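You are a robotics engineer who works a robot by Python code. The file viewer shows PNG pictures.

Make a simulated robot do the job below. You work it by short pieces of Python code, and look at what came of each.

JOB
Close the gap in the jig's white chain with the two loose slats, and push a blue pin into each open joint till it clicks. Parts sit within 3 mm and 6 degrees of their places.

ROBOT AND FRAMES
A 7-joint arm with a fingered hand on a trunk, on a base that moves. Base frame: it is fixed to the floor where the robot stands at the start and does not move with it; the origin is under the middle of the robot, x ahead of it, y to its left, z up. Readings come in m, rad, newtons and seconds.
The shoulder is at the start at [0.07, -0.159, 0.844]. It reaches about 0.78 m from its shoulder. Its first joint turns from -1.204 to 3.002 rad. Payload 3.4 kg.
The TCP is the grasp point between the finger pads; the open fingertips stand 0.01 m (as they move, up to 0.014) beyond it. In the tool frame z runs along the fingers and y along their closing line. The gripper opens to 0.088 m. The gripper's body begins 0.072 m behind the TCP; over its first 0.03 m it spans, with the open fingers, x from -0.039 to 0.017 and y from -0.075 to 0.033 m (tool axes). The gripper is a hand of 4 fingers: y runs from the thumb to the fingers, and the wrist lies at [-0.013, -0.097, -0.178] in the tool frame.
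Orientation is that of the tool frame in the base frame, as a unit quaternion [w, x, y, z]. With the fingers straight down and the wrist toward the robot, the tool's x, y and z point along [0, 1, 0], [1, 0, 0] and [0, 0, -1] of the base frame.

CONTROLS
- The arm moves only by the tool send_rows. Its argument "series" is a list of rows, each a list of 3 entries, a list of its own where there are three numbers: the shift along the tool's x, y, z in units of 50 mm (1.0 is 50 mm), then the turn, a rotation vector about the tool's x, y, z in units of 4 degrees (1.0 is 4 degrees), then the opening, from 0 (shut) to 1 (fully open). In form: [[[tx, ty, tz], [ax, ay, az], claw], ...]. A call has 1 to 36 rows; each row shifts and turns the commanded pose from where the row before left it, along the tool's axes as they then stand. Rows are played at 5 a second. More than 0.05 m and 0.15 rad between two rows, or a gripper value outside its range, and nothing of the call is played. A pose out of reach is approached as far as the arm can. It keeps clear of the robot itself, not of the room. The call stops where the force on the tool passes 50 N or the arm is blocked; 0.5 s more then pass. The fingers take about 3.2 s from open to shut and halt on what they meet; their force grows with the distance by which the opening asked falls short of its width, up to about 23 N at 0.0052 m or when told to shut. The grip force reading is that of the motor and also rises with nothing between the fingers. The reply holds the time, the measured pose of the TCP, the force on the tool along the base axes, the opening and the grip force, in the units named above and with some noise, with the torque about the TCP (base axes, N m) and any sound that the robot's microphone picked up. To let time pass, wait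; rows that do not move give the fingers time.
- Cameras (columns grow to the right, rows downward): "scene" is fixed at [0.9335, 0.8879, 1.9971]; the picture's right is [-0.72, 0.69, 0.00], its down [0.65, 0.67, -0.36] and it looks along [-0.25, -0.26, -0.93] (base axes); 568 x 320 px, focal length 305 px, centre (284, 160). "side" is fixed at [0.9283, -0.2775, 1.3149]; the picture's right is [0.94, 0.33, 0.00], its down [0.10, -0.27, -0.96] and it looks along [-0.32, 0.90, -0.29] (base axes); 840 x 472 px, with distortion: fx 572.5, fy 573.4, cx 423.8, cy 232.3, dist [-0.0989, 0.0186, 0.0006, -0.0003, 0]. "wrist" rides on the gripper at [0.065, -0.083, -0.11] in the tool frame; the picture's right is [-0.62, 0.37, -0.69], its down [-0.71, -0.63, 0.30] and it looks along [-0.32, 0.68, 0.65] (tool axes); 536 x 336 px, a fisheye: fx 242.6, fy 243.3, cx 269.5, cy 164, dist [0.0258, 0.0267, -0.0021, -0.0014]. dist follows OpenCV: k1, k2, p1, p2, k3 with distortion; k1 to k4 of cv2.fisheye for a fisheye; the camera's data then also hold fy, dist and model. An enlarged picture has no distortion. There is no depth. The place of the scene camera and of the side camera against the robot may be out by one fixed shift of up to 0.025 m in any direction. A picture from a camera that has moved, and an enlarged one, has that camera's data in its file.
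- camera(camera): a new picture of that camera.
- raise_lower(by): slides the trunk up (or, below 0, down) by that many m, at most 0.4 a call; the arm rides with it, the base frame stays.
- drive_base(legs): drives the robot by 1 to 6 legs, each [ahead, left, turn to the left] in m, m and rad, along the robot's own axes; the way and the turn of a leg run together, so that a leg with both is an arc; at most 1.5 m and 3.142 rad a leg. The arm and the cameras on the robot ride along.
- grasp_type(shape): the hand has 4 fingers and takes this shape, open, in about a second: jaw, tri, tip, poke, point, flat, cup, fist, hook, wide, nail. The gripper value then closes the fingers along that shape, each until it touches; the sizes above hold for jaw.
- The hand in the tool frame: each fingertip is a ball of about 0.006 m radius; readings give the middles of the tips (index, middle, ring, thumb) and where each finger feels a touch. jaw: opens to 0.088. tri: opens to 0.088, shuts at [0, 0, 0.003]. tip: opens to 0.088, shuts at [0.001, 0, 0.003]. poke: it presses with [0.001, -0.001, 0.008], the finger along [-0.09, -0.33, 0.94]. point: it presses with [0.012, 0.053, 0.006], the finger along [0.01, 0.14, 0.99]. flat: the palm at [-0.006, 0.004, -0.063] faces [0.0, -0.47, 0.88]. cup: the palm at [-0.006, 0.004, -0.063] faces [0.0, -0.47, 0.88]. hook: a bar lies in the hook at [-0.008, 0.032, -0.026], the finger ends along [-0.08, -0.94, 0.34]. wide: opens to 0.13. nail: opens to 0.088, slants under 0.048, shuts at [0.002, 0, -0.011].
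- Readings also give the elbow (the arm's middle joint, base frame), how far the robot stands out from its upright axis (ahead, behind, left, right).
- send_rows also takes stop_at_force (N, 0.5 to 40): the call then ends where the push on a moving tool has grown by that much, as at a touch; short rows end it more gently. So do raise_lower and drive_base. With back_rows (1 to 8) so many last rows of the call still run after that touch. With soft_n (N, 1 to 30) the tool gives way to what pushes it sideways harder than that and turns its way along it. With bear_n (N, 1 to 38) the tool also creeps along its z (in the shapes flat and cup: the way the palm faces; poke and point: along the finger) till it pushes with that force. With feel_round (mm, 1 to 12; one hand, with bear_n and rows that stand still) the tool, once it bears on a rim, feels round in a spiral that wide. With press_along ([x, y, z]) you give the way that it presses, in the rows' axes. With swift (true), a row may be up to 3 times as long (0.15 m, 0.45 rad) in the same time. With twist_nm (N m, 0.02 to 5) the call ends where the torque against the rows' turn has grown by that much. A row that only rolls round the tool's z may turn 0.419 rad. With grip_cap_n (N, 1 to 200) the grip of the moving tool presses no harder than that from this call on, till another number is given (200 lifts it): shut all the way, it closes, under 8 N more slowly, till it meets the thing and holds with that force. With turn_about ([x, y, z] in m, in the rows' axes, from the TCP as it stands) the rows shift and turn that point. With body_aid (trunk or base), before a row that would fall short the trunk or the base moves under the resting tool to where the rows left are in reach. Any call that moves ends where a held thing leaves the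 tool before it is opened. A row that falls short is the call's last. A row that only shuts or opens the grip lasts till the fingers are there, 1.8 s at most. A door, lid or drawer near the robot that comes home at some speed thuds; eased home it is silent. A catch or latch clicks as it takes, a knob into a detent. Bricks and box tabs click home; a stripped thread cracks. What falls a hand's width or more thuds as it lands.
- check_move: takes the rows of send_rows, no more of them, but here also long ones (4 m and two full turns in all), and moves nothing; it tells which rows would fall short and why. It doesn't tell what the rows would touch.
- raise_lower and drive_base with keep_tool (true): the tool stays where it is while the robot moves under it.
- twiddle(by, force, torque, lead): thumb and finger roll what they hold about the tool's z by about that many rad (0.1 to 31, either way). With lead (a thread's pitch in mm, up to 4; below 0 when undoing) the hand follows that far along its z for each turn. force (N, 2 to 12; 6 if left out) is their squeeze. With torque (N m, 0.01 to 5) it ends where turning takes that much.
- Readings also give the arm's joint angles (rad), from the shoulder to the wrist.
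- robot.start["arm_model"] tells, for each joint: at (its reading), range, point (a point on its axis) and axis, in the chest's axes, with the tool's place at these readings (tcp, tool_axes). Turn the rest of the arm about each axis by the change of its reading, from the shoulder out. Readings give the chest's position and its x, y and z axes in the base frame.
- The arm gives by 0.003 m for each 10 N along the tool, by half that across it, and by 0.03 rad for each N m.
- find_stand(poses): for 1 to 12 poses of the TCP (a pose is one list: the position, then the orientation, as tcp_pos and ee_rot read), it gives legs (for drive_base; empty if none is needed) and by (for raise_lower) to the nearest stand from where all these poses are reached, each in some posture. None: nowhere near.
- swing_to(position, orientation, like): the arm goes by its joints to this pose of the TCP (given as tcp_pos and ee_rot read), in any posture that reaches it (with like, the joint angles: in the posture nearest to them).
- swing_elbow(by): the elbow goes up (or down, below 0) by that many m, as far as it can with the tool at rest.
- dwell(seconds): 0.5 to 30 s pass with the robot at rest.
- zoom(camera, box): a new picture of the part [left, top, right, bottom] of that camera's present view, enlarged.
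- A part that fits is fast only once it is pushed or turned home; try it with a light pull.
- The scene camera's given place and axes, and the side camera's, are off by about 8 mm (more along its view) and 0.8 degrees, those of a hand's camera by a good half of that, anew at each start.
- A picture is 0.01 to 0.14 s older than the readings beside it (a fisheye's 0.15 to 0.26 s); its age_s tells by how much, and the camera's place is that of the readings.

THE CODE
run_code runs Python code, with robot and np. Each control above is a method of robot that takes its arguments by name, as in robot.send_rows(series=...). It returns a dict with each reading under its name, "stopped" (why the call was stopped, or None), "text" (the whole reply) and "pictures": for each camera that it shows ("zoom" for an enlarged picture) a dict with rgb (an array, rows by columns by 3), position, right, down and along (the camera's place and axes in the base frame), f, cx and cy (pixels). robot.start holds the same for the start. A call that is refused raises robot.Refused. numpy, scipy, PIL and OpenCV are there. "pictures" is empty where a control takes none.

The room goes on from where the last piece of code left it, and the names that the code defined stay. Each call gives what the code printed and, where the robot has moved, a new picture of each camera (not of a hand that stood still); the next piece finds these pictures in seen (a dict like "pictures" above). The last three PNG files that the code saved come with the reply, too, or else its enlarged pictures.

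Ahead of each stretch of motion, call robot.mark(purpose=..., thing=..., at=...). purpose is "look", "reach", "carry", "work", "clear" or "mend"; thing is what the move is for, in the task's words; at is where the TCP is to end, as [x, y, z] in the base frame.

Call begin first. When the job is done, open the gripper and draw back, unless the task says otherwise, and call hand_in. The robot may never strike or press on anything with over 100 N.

Request:
begin()

```text
The code runs in /workdir/runs/start0.
time_s: 0.0
tcp_pos: [0.4412, 0.1222, 1.0746]
ee_rot: [0.0, 0.707, 0.707, -0.001]
contact_force: [0.3, 0.1, -1.2]
ft_torque: [-0.01, 0.0, 0.03]
width: 0.0876
grasp_force: 0.1
shape: jaw
fingertips: [[0.0045, 0.0493, 0.0016], [-0.0084, 0.0495, 0.0033], [-0.0233, 0.0501, 0.0002], [-0.0004, -0.0506, 0.0013]]
joint angles: [2.587, -0.169, 1.477, 0.644, 1.916, 1.768, -2.311]
elbow: [0.2156, -0.0829, 1.0728]
trunk travel left (down, up): [-0.466, 0.374]
robot x, y, heading: [-0.0001, -0.0017, 0.002]
stands out: [0.505, 0.255, 0.26, 0.258]
chest position: [-0.0008, 0.0002, 0.8434]
chest axes: [[1.0, 0.0, -0.0004], [0.0, 1.0, 0.0002], [0.0004, -0.0002, 1.0]]
at 0 s; pictures: scene, wrist, side
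```

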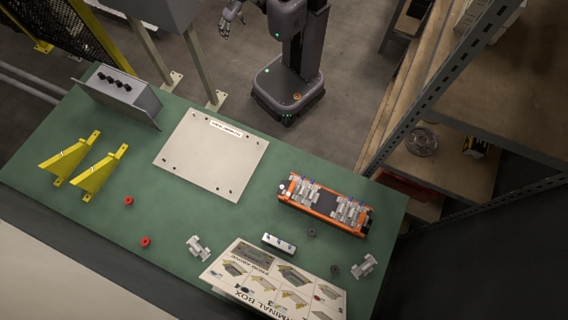

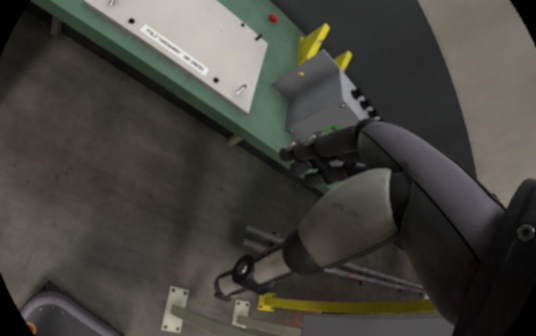

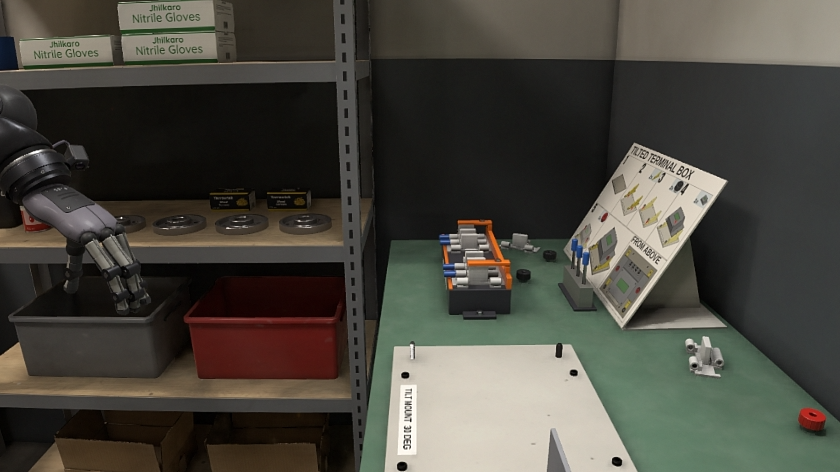

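```python
import numpy as np, cv2
from PIL import Image
print(robot.start.keys())
print(robot.start['arm_model'])
for k,p in robot.start['pictures'].items():
    print(k,{a:b for a,b in p.items() if a!='rgb'})
def save(p,name):
    Image.fromarray(p['rgb']).save(name)
z1=robot.zoom(camera='scene',box=[270,160,385,250])['pictures']['zoom']; save(z1,'z1.png')
print({a:b for a,b in z1.items() if a!='rgb'}, z1['rgb'].shape)
z2=robot.zoom(camera='side',box=[420,205,620,330])['pictures']['zoom']; save(z2,'z2.png')
print({a:b for a,b in z2.items() if a!='rgb'}, z2['rgb'].shape)
z3=robot.zoom(camera='side',box=[660,320,750,390])['pictures']['zoom']; save(z3,'z3.png')
```

```text
dict_keys(['stopped', 'text', 'time_s', 'tcp_pos', 'ee_rot', 'contact_force', 'ft_torque', 'width', 'grasp_force', 'shape', 'fingertips', 'joint angles', 'elbow', 'trunk travel left (down, up)', 'robot x, y, heading', 'stands out', 'chest position', 'chest axes', 'pictures', 'arm_model'])
{'at': [2.58675, -0.17017, 1.47672, 0.6435, 1.91707, 1.76854, -2.31047], 'range': [[-1.15192, 2.96706], [-0.40143, 2.56563], [-2.56563, 2.56563], [0.03491, 2.51327], [-2.86234, 2.86234], [-2.00713, 2.00713], [-3.00197, 3.00197]], 'point': [[0.0697, -0.092, 0.0003], [0.0697, -0.1586, 0.0003], [0.1132, -0.1444, 0.0706], [0.2146, -0.0832, 0.2292], [0.262, -0.035, 0.2998], [0.3434, 0.109, 0.41], [0.3765, 0.109, 0.3661]], 'axis': [[0.0, -1.0, 0.0002], [0.8502, -0.0001, -0.5265], [0.5189, 0.1695, 0.8379], [-0.8548, 0.0926, 0.5106], [0.4098, 0.7243, 0.5545], [-0.5896, 0.6741, -0.4448], [0.602, -0.0004, -0.7985]], 'slides': [False, False, False, False, False, False, False], 'tcp': [0.4403, 0.1215, 0.2322], 'tool_axes': [[0.0004, 1.0, -0.0002], [1.0, -0.0004, 0.0002], [0.0002, -0.0002, -1.0]]}
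scene {'position': array([0.9335, 0.8879, 1.9971]), 'right': array([-0.7203,  0.6936,  0.    ]), 'down': array([ 0.6461,  0.671 , -0.3639]), 'along': array([-0.2524, -0.2621, -0.9315]), 'f': 304.8, 'cx': 284.0, 'cy': 160.0, 'age_s': 0.025}
wrist {'position': array([0.358 , 0.1862, 1.1844]), 'right': array([ 0.3683, -0.6206,  0.6922]), 'down': array([-0.6312, -0.7136, -0.3038]), 'along': array([ 0.6825, -0.325 , -0.6546]), 'f': 242.6, 'cx': 269.5, 'cy': 164.0, 'fy': 243.3, 'dist': array([ 0.0258,  0.0267, -0.0021, -0.0014]), 'model': 'fisheye', 'age_s': 0.158}
side {'position': array([ 0.9283, -0.2775,  1.3149]), 'right': array([0.9432, 0.3322, 0.    ]), 'down': array([ 0.0965, -0.2741, -0.9568]), 'along': array([-0.3179,  0.9025, -0.2906]), 'f': 572.5, 'cx': 423.8, 'cy': 232.3, 'fy': 573.4, 'dist': array([-0.0989,  0.0186,  0.0006, -0.0003,  0.    ]), 'model': 'radial', 'age_s': 0.042}
{'position': array([0.9335, 0.8879, 1.9971]), 'right': array([-0.7203,  0.6936,  0.    ]), 'down': array([ 0.6461,  0.671 , -0.3639]), 'along': array([-0.2524, -0.2621, -0.9315]), 'f': 1083.7, 'cx': 129.3, 'cy': 0.0, 'age_s': 0.025} (320, 568, 3)
{'position': array([ 0.9283, -0.2775,  1.3149]), 'right': array([0.9432, 0.3322, 0.    ]), 'down': array([ 0.0965, -0.2741, -0.9568]), 'along': array([-0.3179,  0.9025, -0.2906]), 'f': 2145.9, 'cx': 53.8, 'cy': 103.5, 'age_s': 0.042} (475, 840, 3)
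at 0 s; pictures: z1.png, z2.png, z3.png
```

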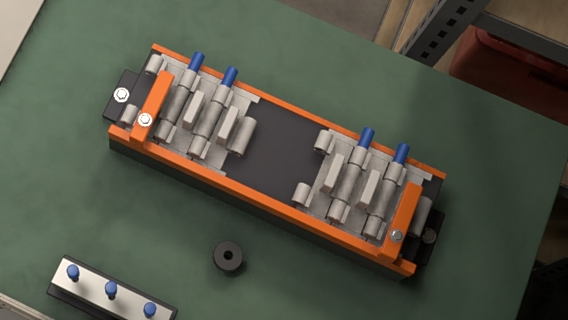

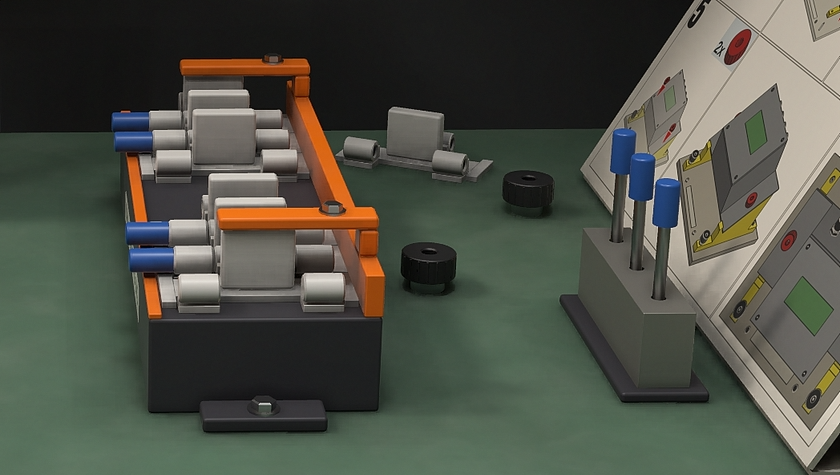

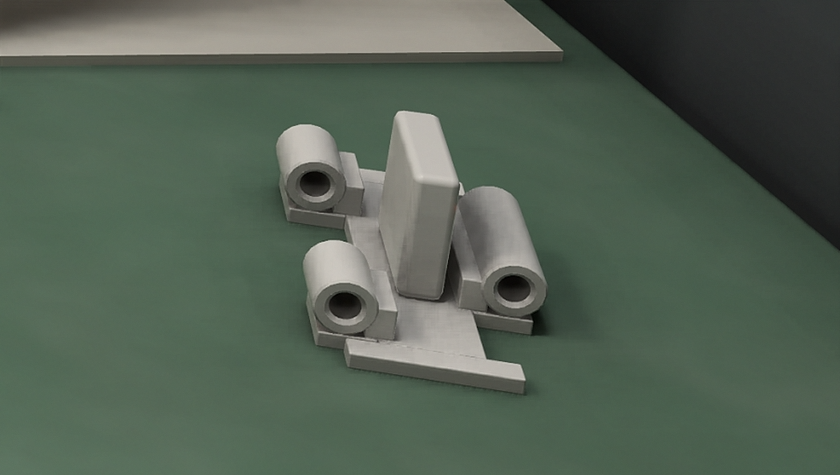

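```python
def zoom(cam,box,name=None,scale=1):
    p=robot.zoom(camera=cam,box=[float(b) for b in box])['pictures']['zoom']
    if name:
        im=Image.fromarray(p['rgb'])
        if scale!=1: im=im.resize((int(im.width*scale),int(im.height*scale)),Image.BICUBIC)
        im.save(name)
    return p
za=zoom('scene',[274,168,334,216],'z1.png',2)
zb=zoom('scene',[318,190,378,238],'z2.png',2)
zc=zoom('side',[432,212,532,272],'z3.png',1.5)
for z in (za,zb,zc): print(z['f'],z['cx'],z['cy'],z['rgb'].shape)
```

```text
2032.0 150.7 -53.3 (320, 568, 3)
2032.0 -142.7 -200.0 (320, 568, 3)
4517.4 -41.1 160.6 (475, 840, 3)
at 0 s; pictures: z1.png, z2.png, z3.png
```

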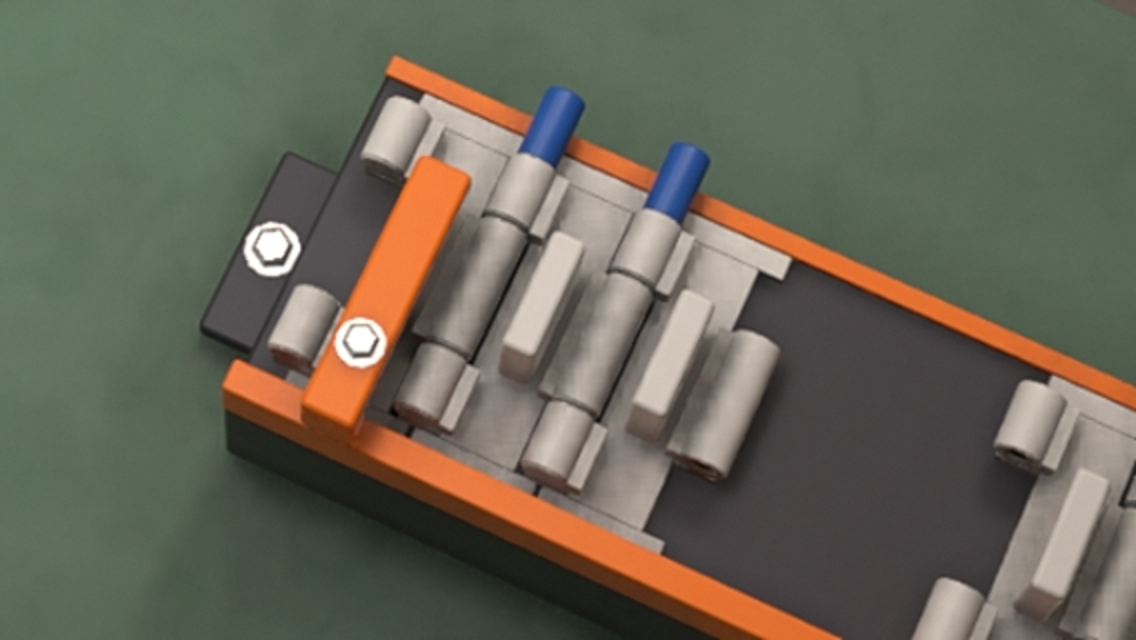

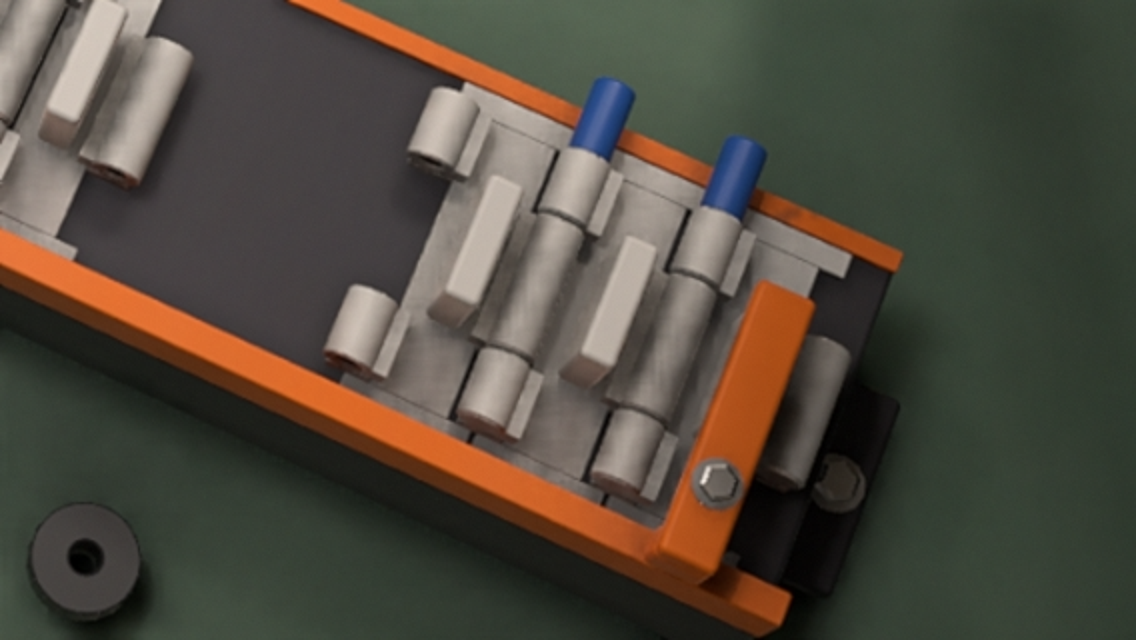

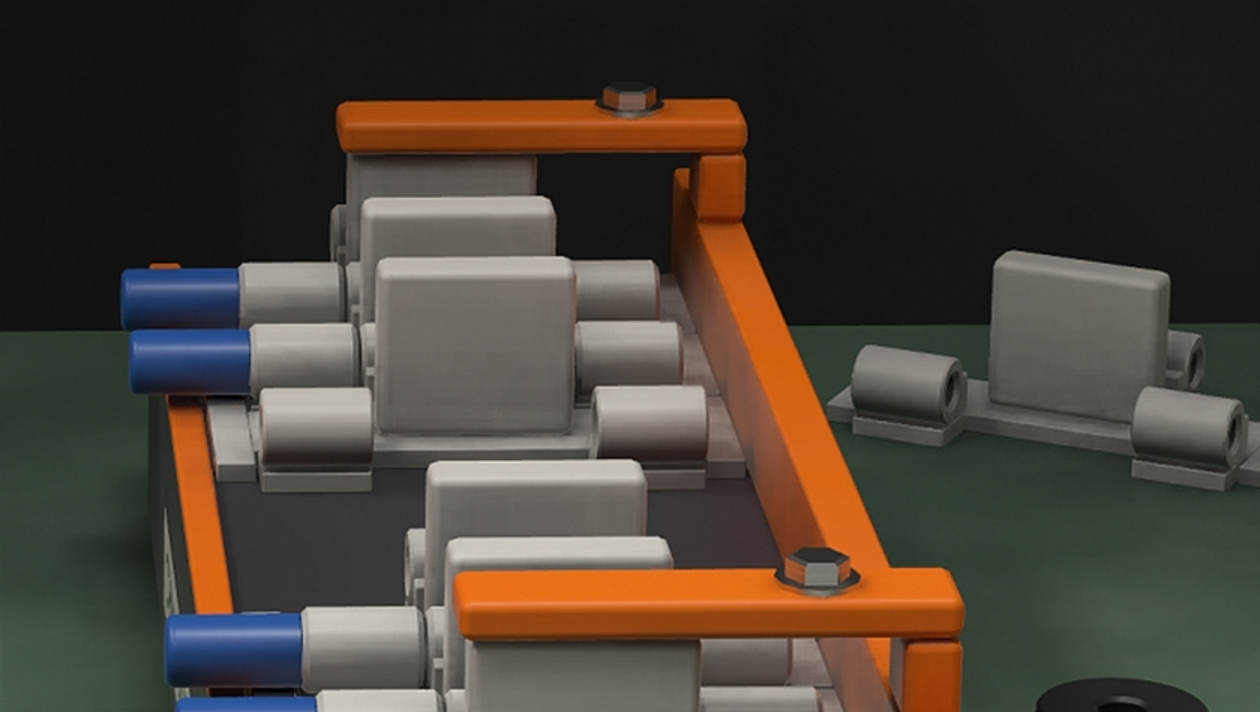

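```python
zd=zoom('scene',[252,222,308,264],'z1.png',2)
ze=zoom('scene',[172,228,226,268],'z2.png',2)
zf=zoom('scene',[336,246,392,286],'z3.png',2)
for z in (zd,ze,zf): print(z['f'],z['cx'],z['cy'],z['rgb'].shape)
```

```text
2322.2 314.5 -472.4 (320, 568, 3)
2438.3 964.0 -544.0 (320, 568, 3)
2438.3 -356.0 -688.0 (320, 568, 3)
at 0 s; pictures: z1.png, z2.png, z3.png
```

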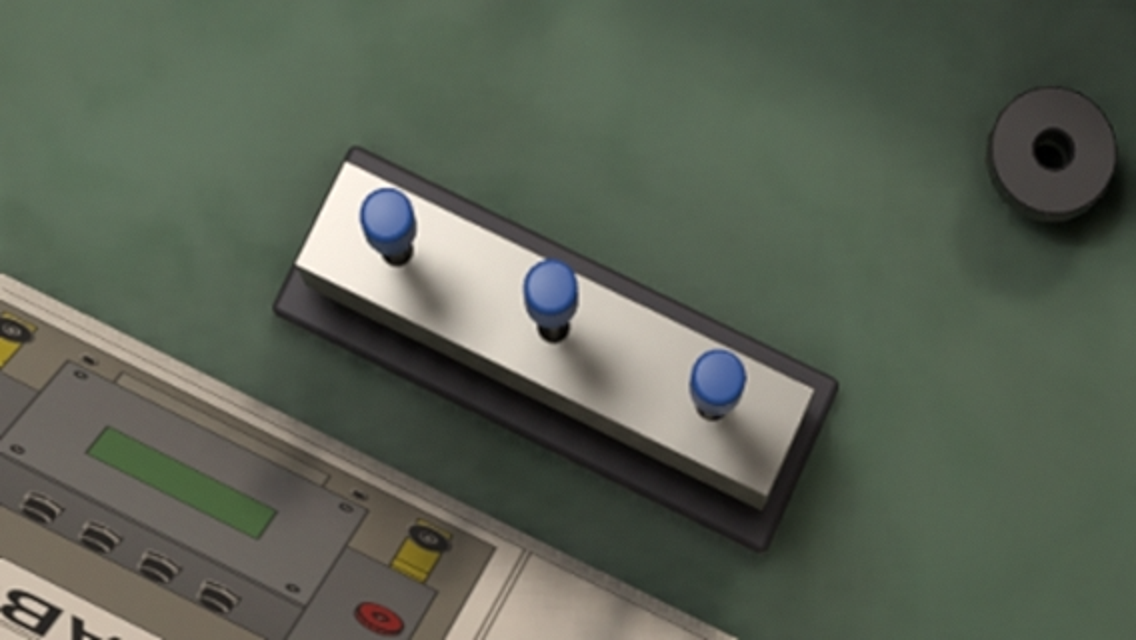

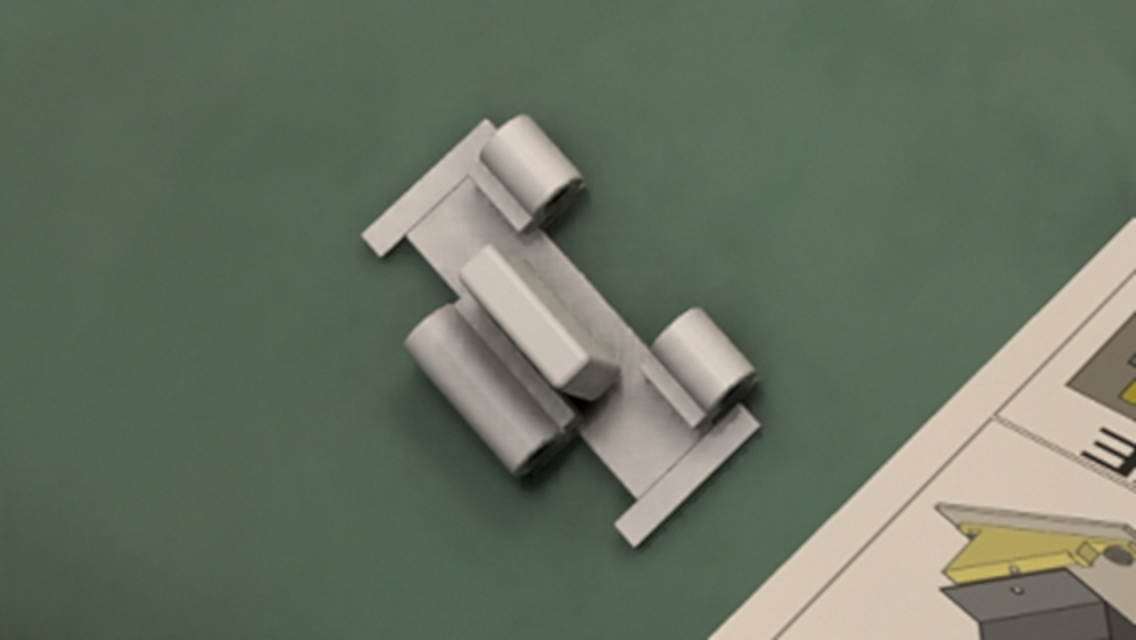

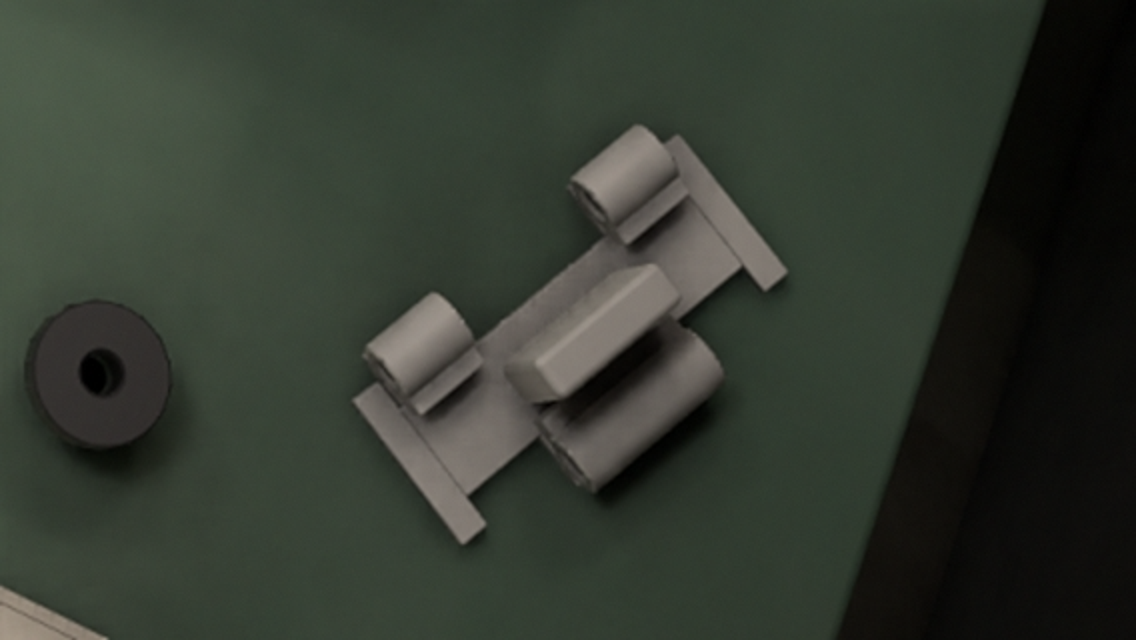

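```python
zg=zoom('side',[540,232,620,316],'z1.png',1.5)
zh=zoom('side',[432,250,532,325],'z2.png',1.5)
zi=zoom('side',[490,222,560,262],'z3.png',1.5)
for z in (zg,zh,zi): print(z['f'],z['cx'],z['cy'],z['rgb'].shape)
```

```text
3193.4 -460.3 1.8 (475, 840, 3)
3602.4 51.8 -111.1 (475, 840, 3)
6756.4 -779.8 122.1 (475, 840, 3)
at 0 s; pictures: z1.png, z2.png, z3.png
```

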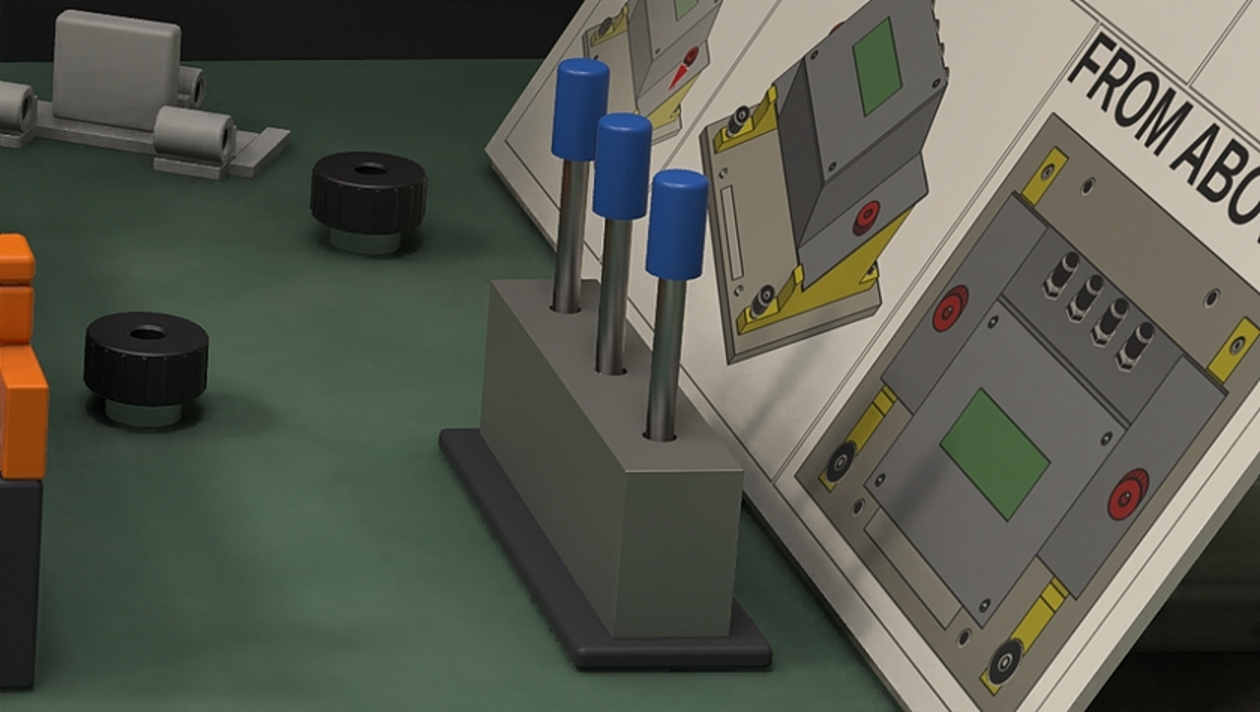

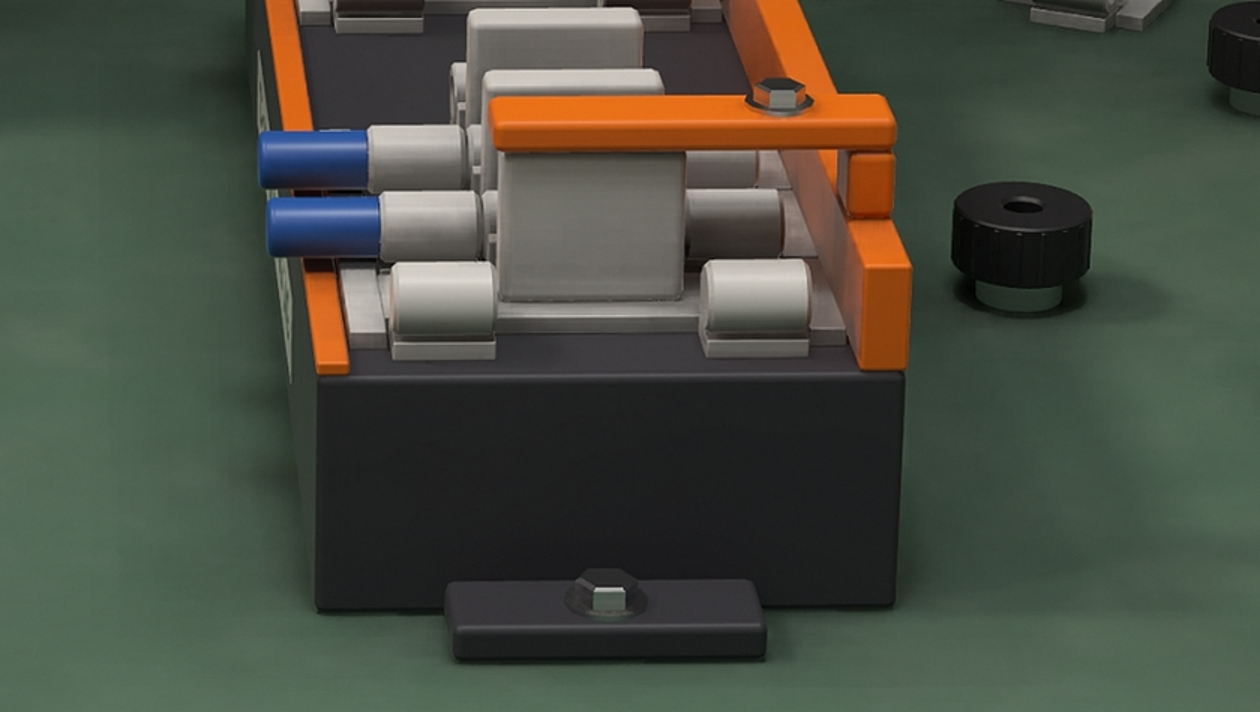

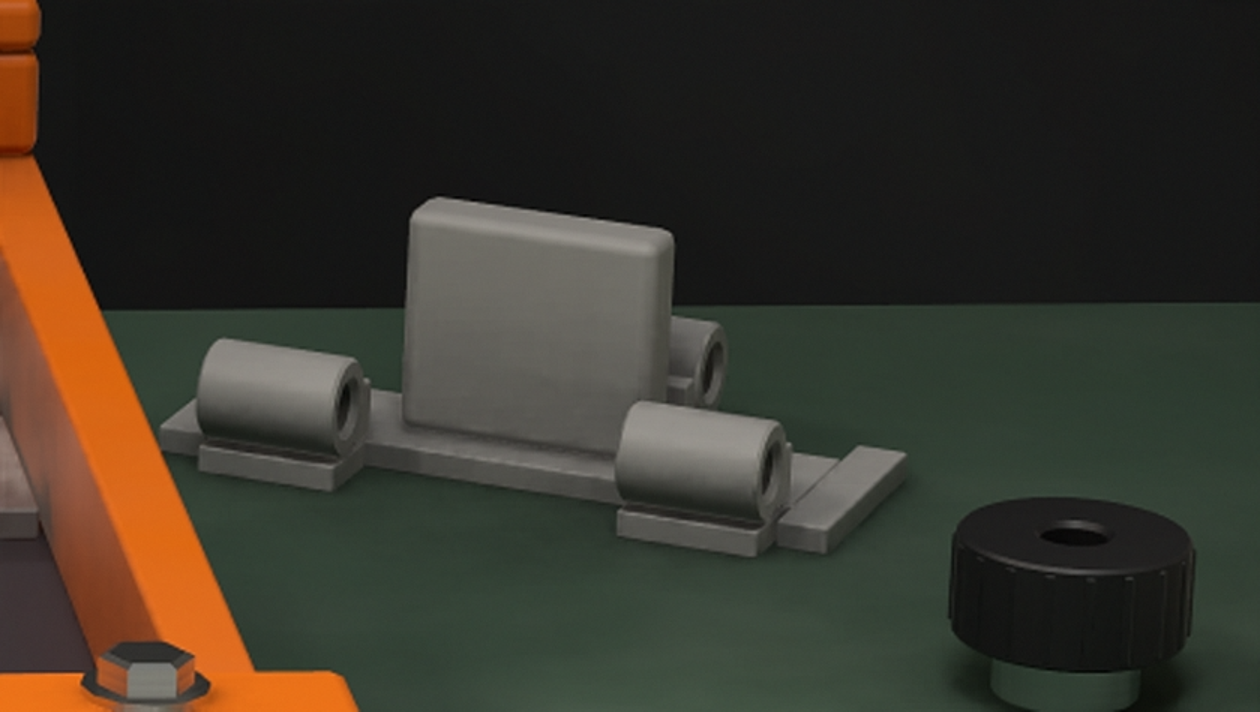

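```python
np.set_printoptions(precision=4,suppress=True,linewidth=160)
from scipy.spatial.transform import Rotation as Rot
from scipy.optimize import least_squares
def ray(p,u,v,s=1):
    u/=s; v/=s
    d=np.array(p['along'])+np.array(p['right'])*(u-p['cx'])/p['f']+np.array(p['down'])*(v-p['cy'])/p['f']
    return np.array(p['position']),d/np.linalg.norm(d)
def tri(rays):
    A=np.zeros((3,3));b=np.zeros(3)
    for o,d in rays:
        M=np.eye(3)-np.outer(d,d);A+=M;b+=M@o
    x=np.linalg.solve(A,b)
    return x,[np.linalg.norm(np.cross(x-o,d)) for o,d in rays]
def onz(r,z):
    o,d=r; return o+d*(z-o[2])/d[2]
pairs={
'pin1':((zd,387,214,2),(zg,680,177,1.5)),
'pin2':((zd,551,286,2),(zg,625,120,1.5)),
'pin3':((zd,718,376,2),(zg,583,65,1.5)),
'boltnear':((za,360,341,2),(zh,780,84,1.5)),
'boltfar':((zb,716,482,2),(zc,629,89,1.5)),
'boltbase':((za,271,246,2),(zh,608,579,1.5)),
'nut1':((zb,86,557,2),(zh,1023,205,1.5)),
'nut2':((zf,101,373,2),(zi,1075,532,1.5)),
'finB':((zf,606,332,2),(zi,542,221,1.5)),
'finA':((ze,525,317,2),(z3,427,146,1)),
'Acorner':((ze,362,235,2),(z3,525,380,1)),
'Acorner2':((ze,487,118,2),(z3,349,355,1)),
'Bcorner':((zf,353,401,2),(zi,826,528,1.5)),
'Bcorner2':((zf,463,544,2),(zi,906,453,1.5)),
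'fin4':((zb,483,241,2),(zc,475,263,1.5)),
'fin5':((zb,617,302,2),(zc,458,202,1.5)),
'fin3':((za,672,353,2),(zc,536,467,1.5)),
'fin2':((za,543,294,2),(zc,559,544,1.5)),
}
P={}
for k,(a,b) in pairs.items():
    x,e=tri([ray(*a),ray(*b)]);P[k]=x;print(k,x,np.round(e,4))
```

```text
pin1 [0.8807 0.757  0.9741] [0.0009 0.0009]
pin2 [0.8659 0.7925 0.9745] [0.0011 0.0011]
pin3 [0.8532 0.8307 0.9748] [0.0011 0.0011]
boltnear [0.7292 0.6984 0.9644] [0.0006 0.0006]
boltfar [0.6381 0.9434 0.9663] [0.0001 0.0001]
boltbase [0.7111 0.6453 0.8801] [0.0009 0.0009]
nut1 [0.7535 0.8437 0.8907] [0.0007 0.0007]
nut2 [0.7886 0.986  0.8922] [0.0016 0.0016]
finB [0.7073 1.0532 0.9063] [0.0012 0.0012]
finA [1.0839 0.6039 0.9009] [0.0012 0.0012]
Acorner [1.1031 0.5563 0.8692] [0.0008 0.0008]
Acorner2 [1.0669 0.5552 0.8689] [0.0006 0.0006]
Bcorner [0.7511 1.0292 0.8746] [0.0015 0.0015]
Bcorner2 [0.7562 1.0647 0.8747] [0.0019 0.0019]
fin4 [0.6307 0.8613 0.9543] [0.0005 0.0005]
fin5 [0.6179 0.896  0.9549] [0.0004 0.0004]
fin3 [0.6698 0.7558 0.9535] [0.0008 0.0008]
fin2 [0.6828 0.7208 0.9532] [0.0008 0.0008]
at 0 s; pictures: none, as the robot has not moved
```

```python
S0=robot.start['pictures']['scene']
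for n,uv in dict(fl=(97,62),fr=(410,197),bl=(0,176),br=(370,318),board1=(199,276),board2=(239,238),board3=(346,292)).items():
    print(n,onz(ray(S0,*uv),0.867))
for n,uv in dict(post1=(172,81),post2=(216,101),shelf1=(352,175),shelf2=(405,45),bb1=(251,92),bb2=(287,127),bb3=(325,92)).items():
    print(n,onz(ray(S0,*uv),0.0))
def proj(p,X):
    X=np.atleast_2d(X)-np.array(p['position'])
    x=X@np.array(p['right']);y=X@np.array(p['down']);z=X@np.array(p['along'])
    m=p.get('model')
    if m=='fisheye':
        r=np.hypot(x,y);th=np.arctan2(r,z);k=p['dist']
        td=th*(1+k[0]*th**2+k[1]*th**4+k[2]*th**6+k[3]*th**8)
        return np.stack([p['cx']+p['f']*td*x/np.maximum(r,1e-12),p['cy']+p['fy']*td*y/np.maximum(r,1e-12)],1)
    a=x/z;b=y/z
    if m=='radial':
        k=p['dist'];r2=a*a+b*b;g=1+k[0]*r2+k[1]*r2**2+k[4]*r2**3
        a,b=a*g+2*k[2]*a*b+k[3]*(r2+2*a*a),b*g+k[2]*(r2+2*b*b)+2*k[3]*a*b
    return np.stack([p['cx']+p['f']*a,p['cy']+p.get('fy',p['f'])*b],1)
def plan(p,z,x0,x1,y0,y1,res,name,grid=0.1):
    xs=np.arange(x1,x0,-res);ys=np.arange(y1,y0,-res)
    X,Y=np.meshgrid(xs,ys,indexing='ij')
    uv=proj(p,np.stack([X.ravel(),Y.ravel(),np.full(X.size,z)],1)).reshape(X.shape+(2,)).astype(np.float32)-0.5
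    im=cv2.remap(p['rgb'],uv[...,0],uv[...,1],cv2.INTER_CUBIC)
    for g in np.arange(np.ceil(x0/grid),x1/grid):
        r=int((x1-g*grid)/res);cv2.line(im,(0,r),(12,r),(255,255,0),1);cv2.putText(im,'%.2f'%(g*grid),(14,r+4),0,0.35,(255,255,0))
        for h in np.arange(np.ceil(y0/grid),y1/grid):
            cv2.circle(im,(int((y1-h*grid)/res),r),1,(255,255,0),-1)
    for g in np.arange(np.ceil(y0/grid),y1/grid):
        c=int((y1-g*grid)/res);cv2.line(im,(c,0),(c,12),(255,255,0),1);cv2.putText(im,'%.2f'%(g*grid),(c-12,22),0,0.35,(255,255,0))
    Image.fromarray(im).save(name)
plan(S0,0.867,-0.2,1.5,-0.4,1.7,0.002,'z1.png')
plan(S0,0.0,-0.8,1.2,-0.9,1.8,0.0025,'z2.png')
zoom('scene',[120,0,460,200],'z3.png',2)
```

```text
fl [ 0.9082 -0.3655  0.867 ]
fr [0.3871 1.0108 0.867 ]
bl [ 1.4716 -0.1501  0.867 ]
br [0.8117 1.1718 0.867 ]
board1 [1.1388 0.6765 0.867 ]
board2 [0.9548 0.6753 0.867 ]
board3 [0.8099 1.0639 0.867 ]
post1 [ 0.5633 -0.7602  0.    ]
post2 [ 0.4307 -0.3801  0.    ]
shelf1 [0.1314 0.7315 0.    ]
shelf2 [-1.0332  0.2846  0.    ]
bb1 [ 0.1853 -0.2556  0.    ]
bb2 [ 0.196   0.1538 -0.    ]
bb3 [-0.2254  0.1399  0.    ]
at 0 s; pictures: z1.png, z2.png, z3.png
```

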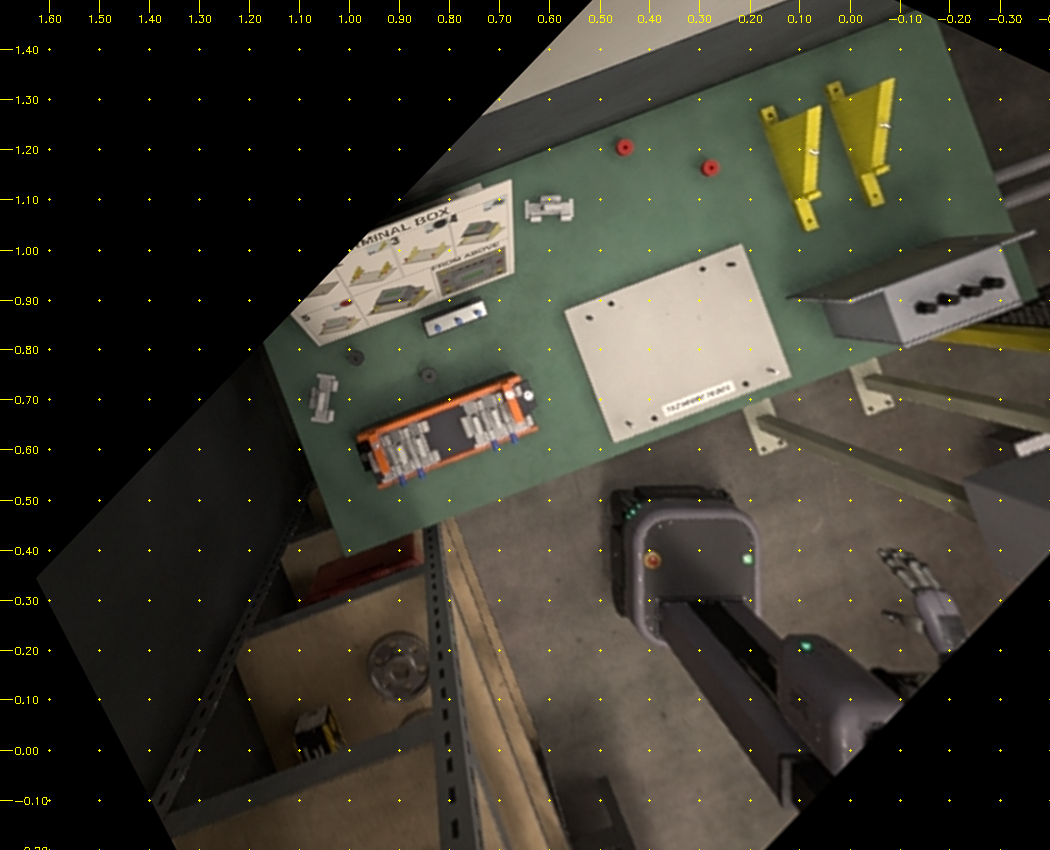

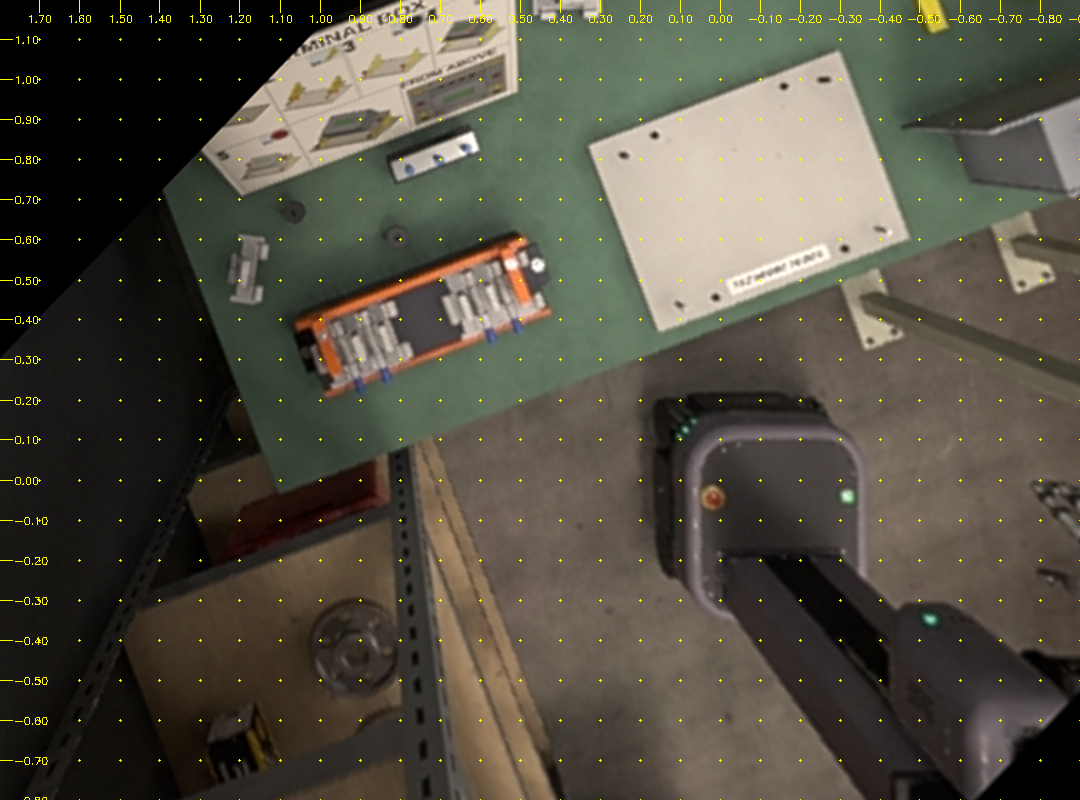

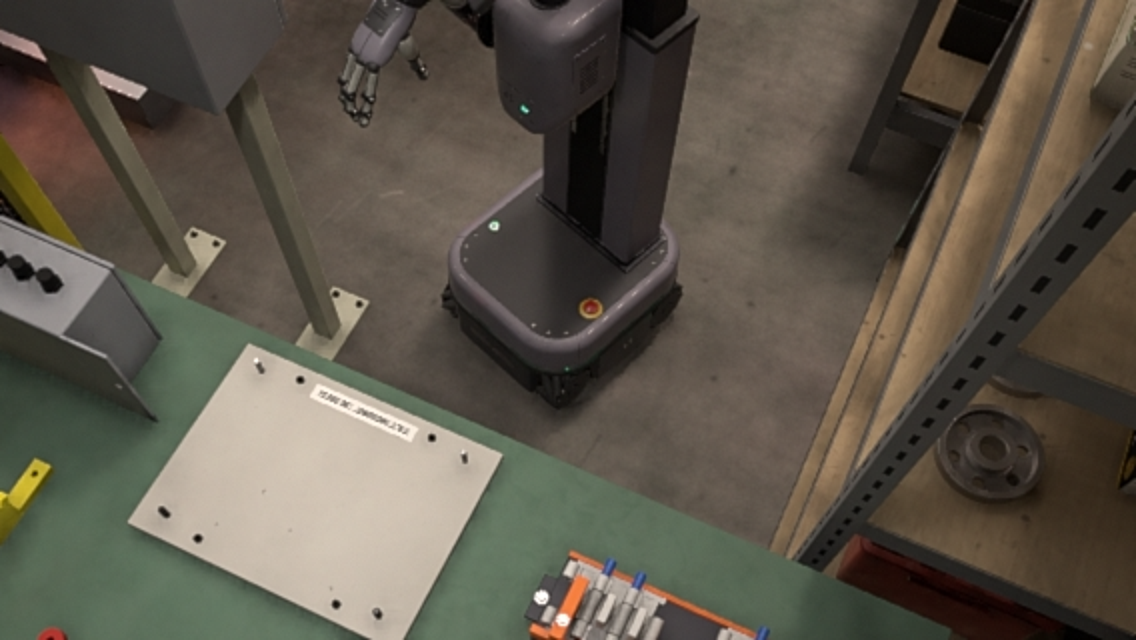

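```python
zj=zoom('side',[20,200,190,330],'z1.png',1.5)
zk=zoom('wrist',[0,0,300,190],'z2.png',2)
zl=zoom('wrist',[190,100,450,320],'z3.png',2)
```

```text
at 0 s; pictures: z1.png, z2.png, z3.png
```

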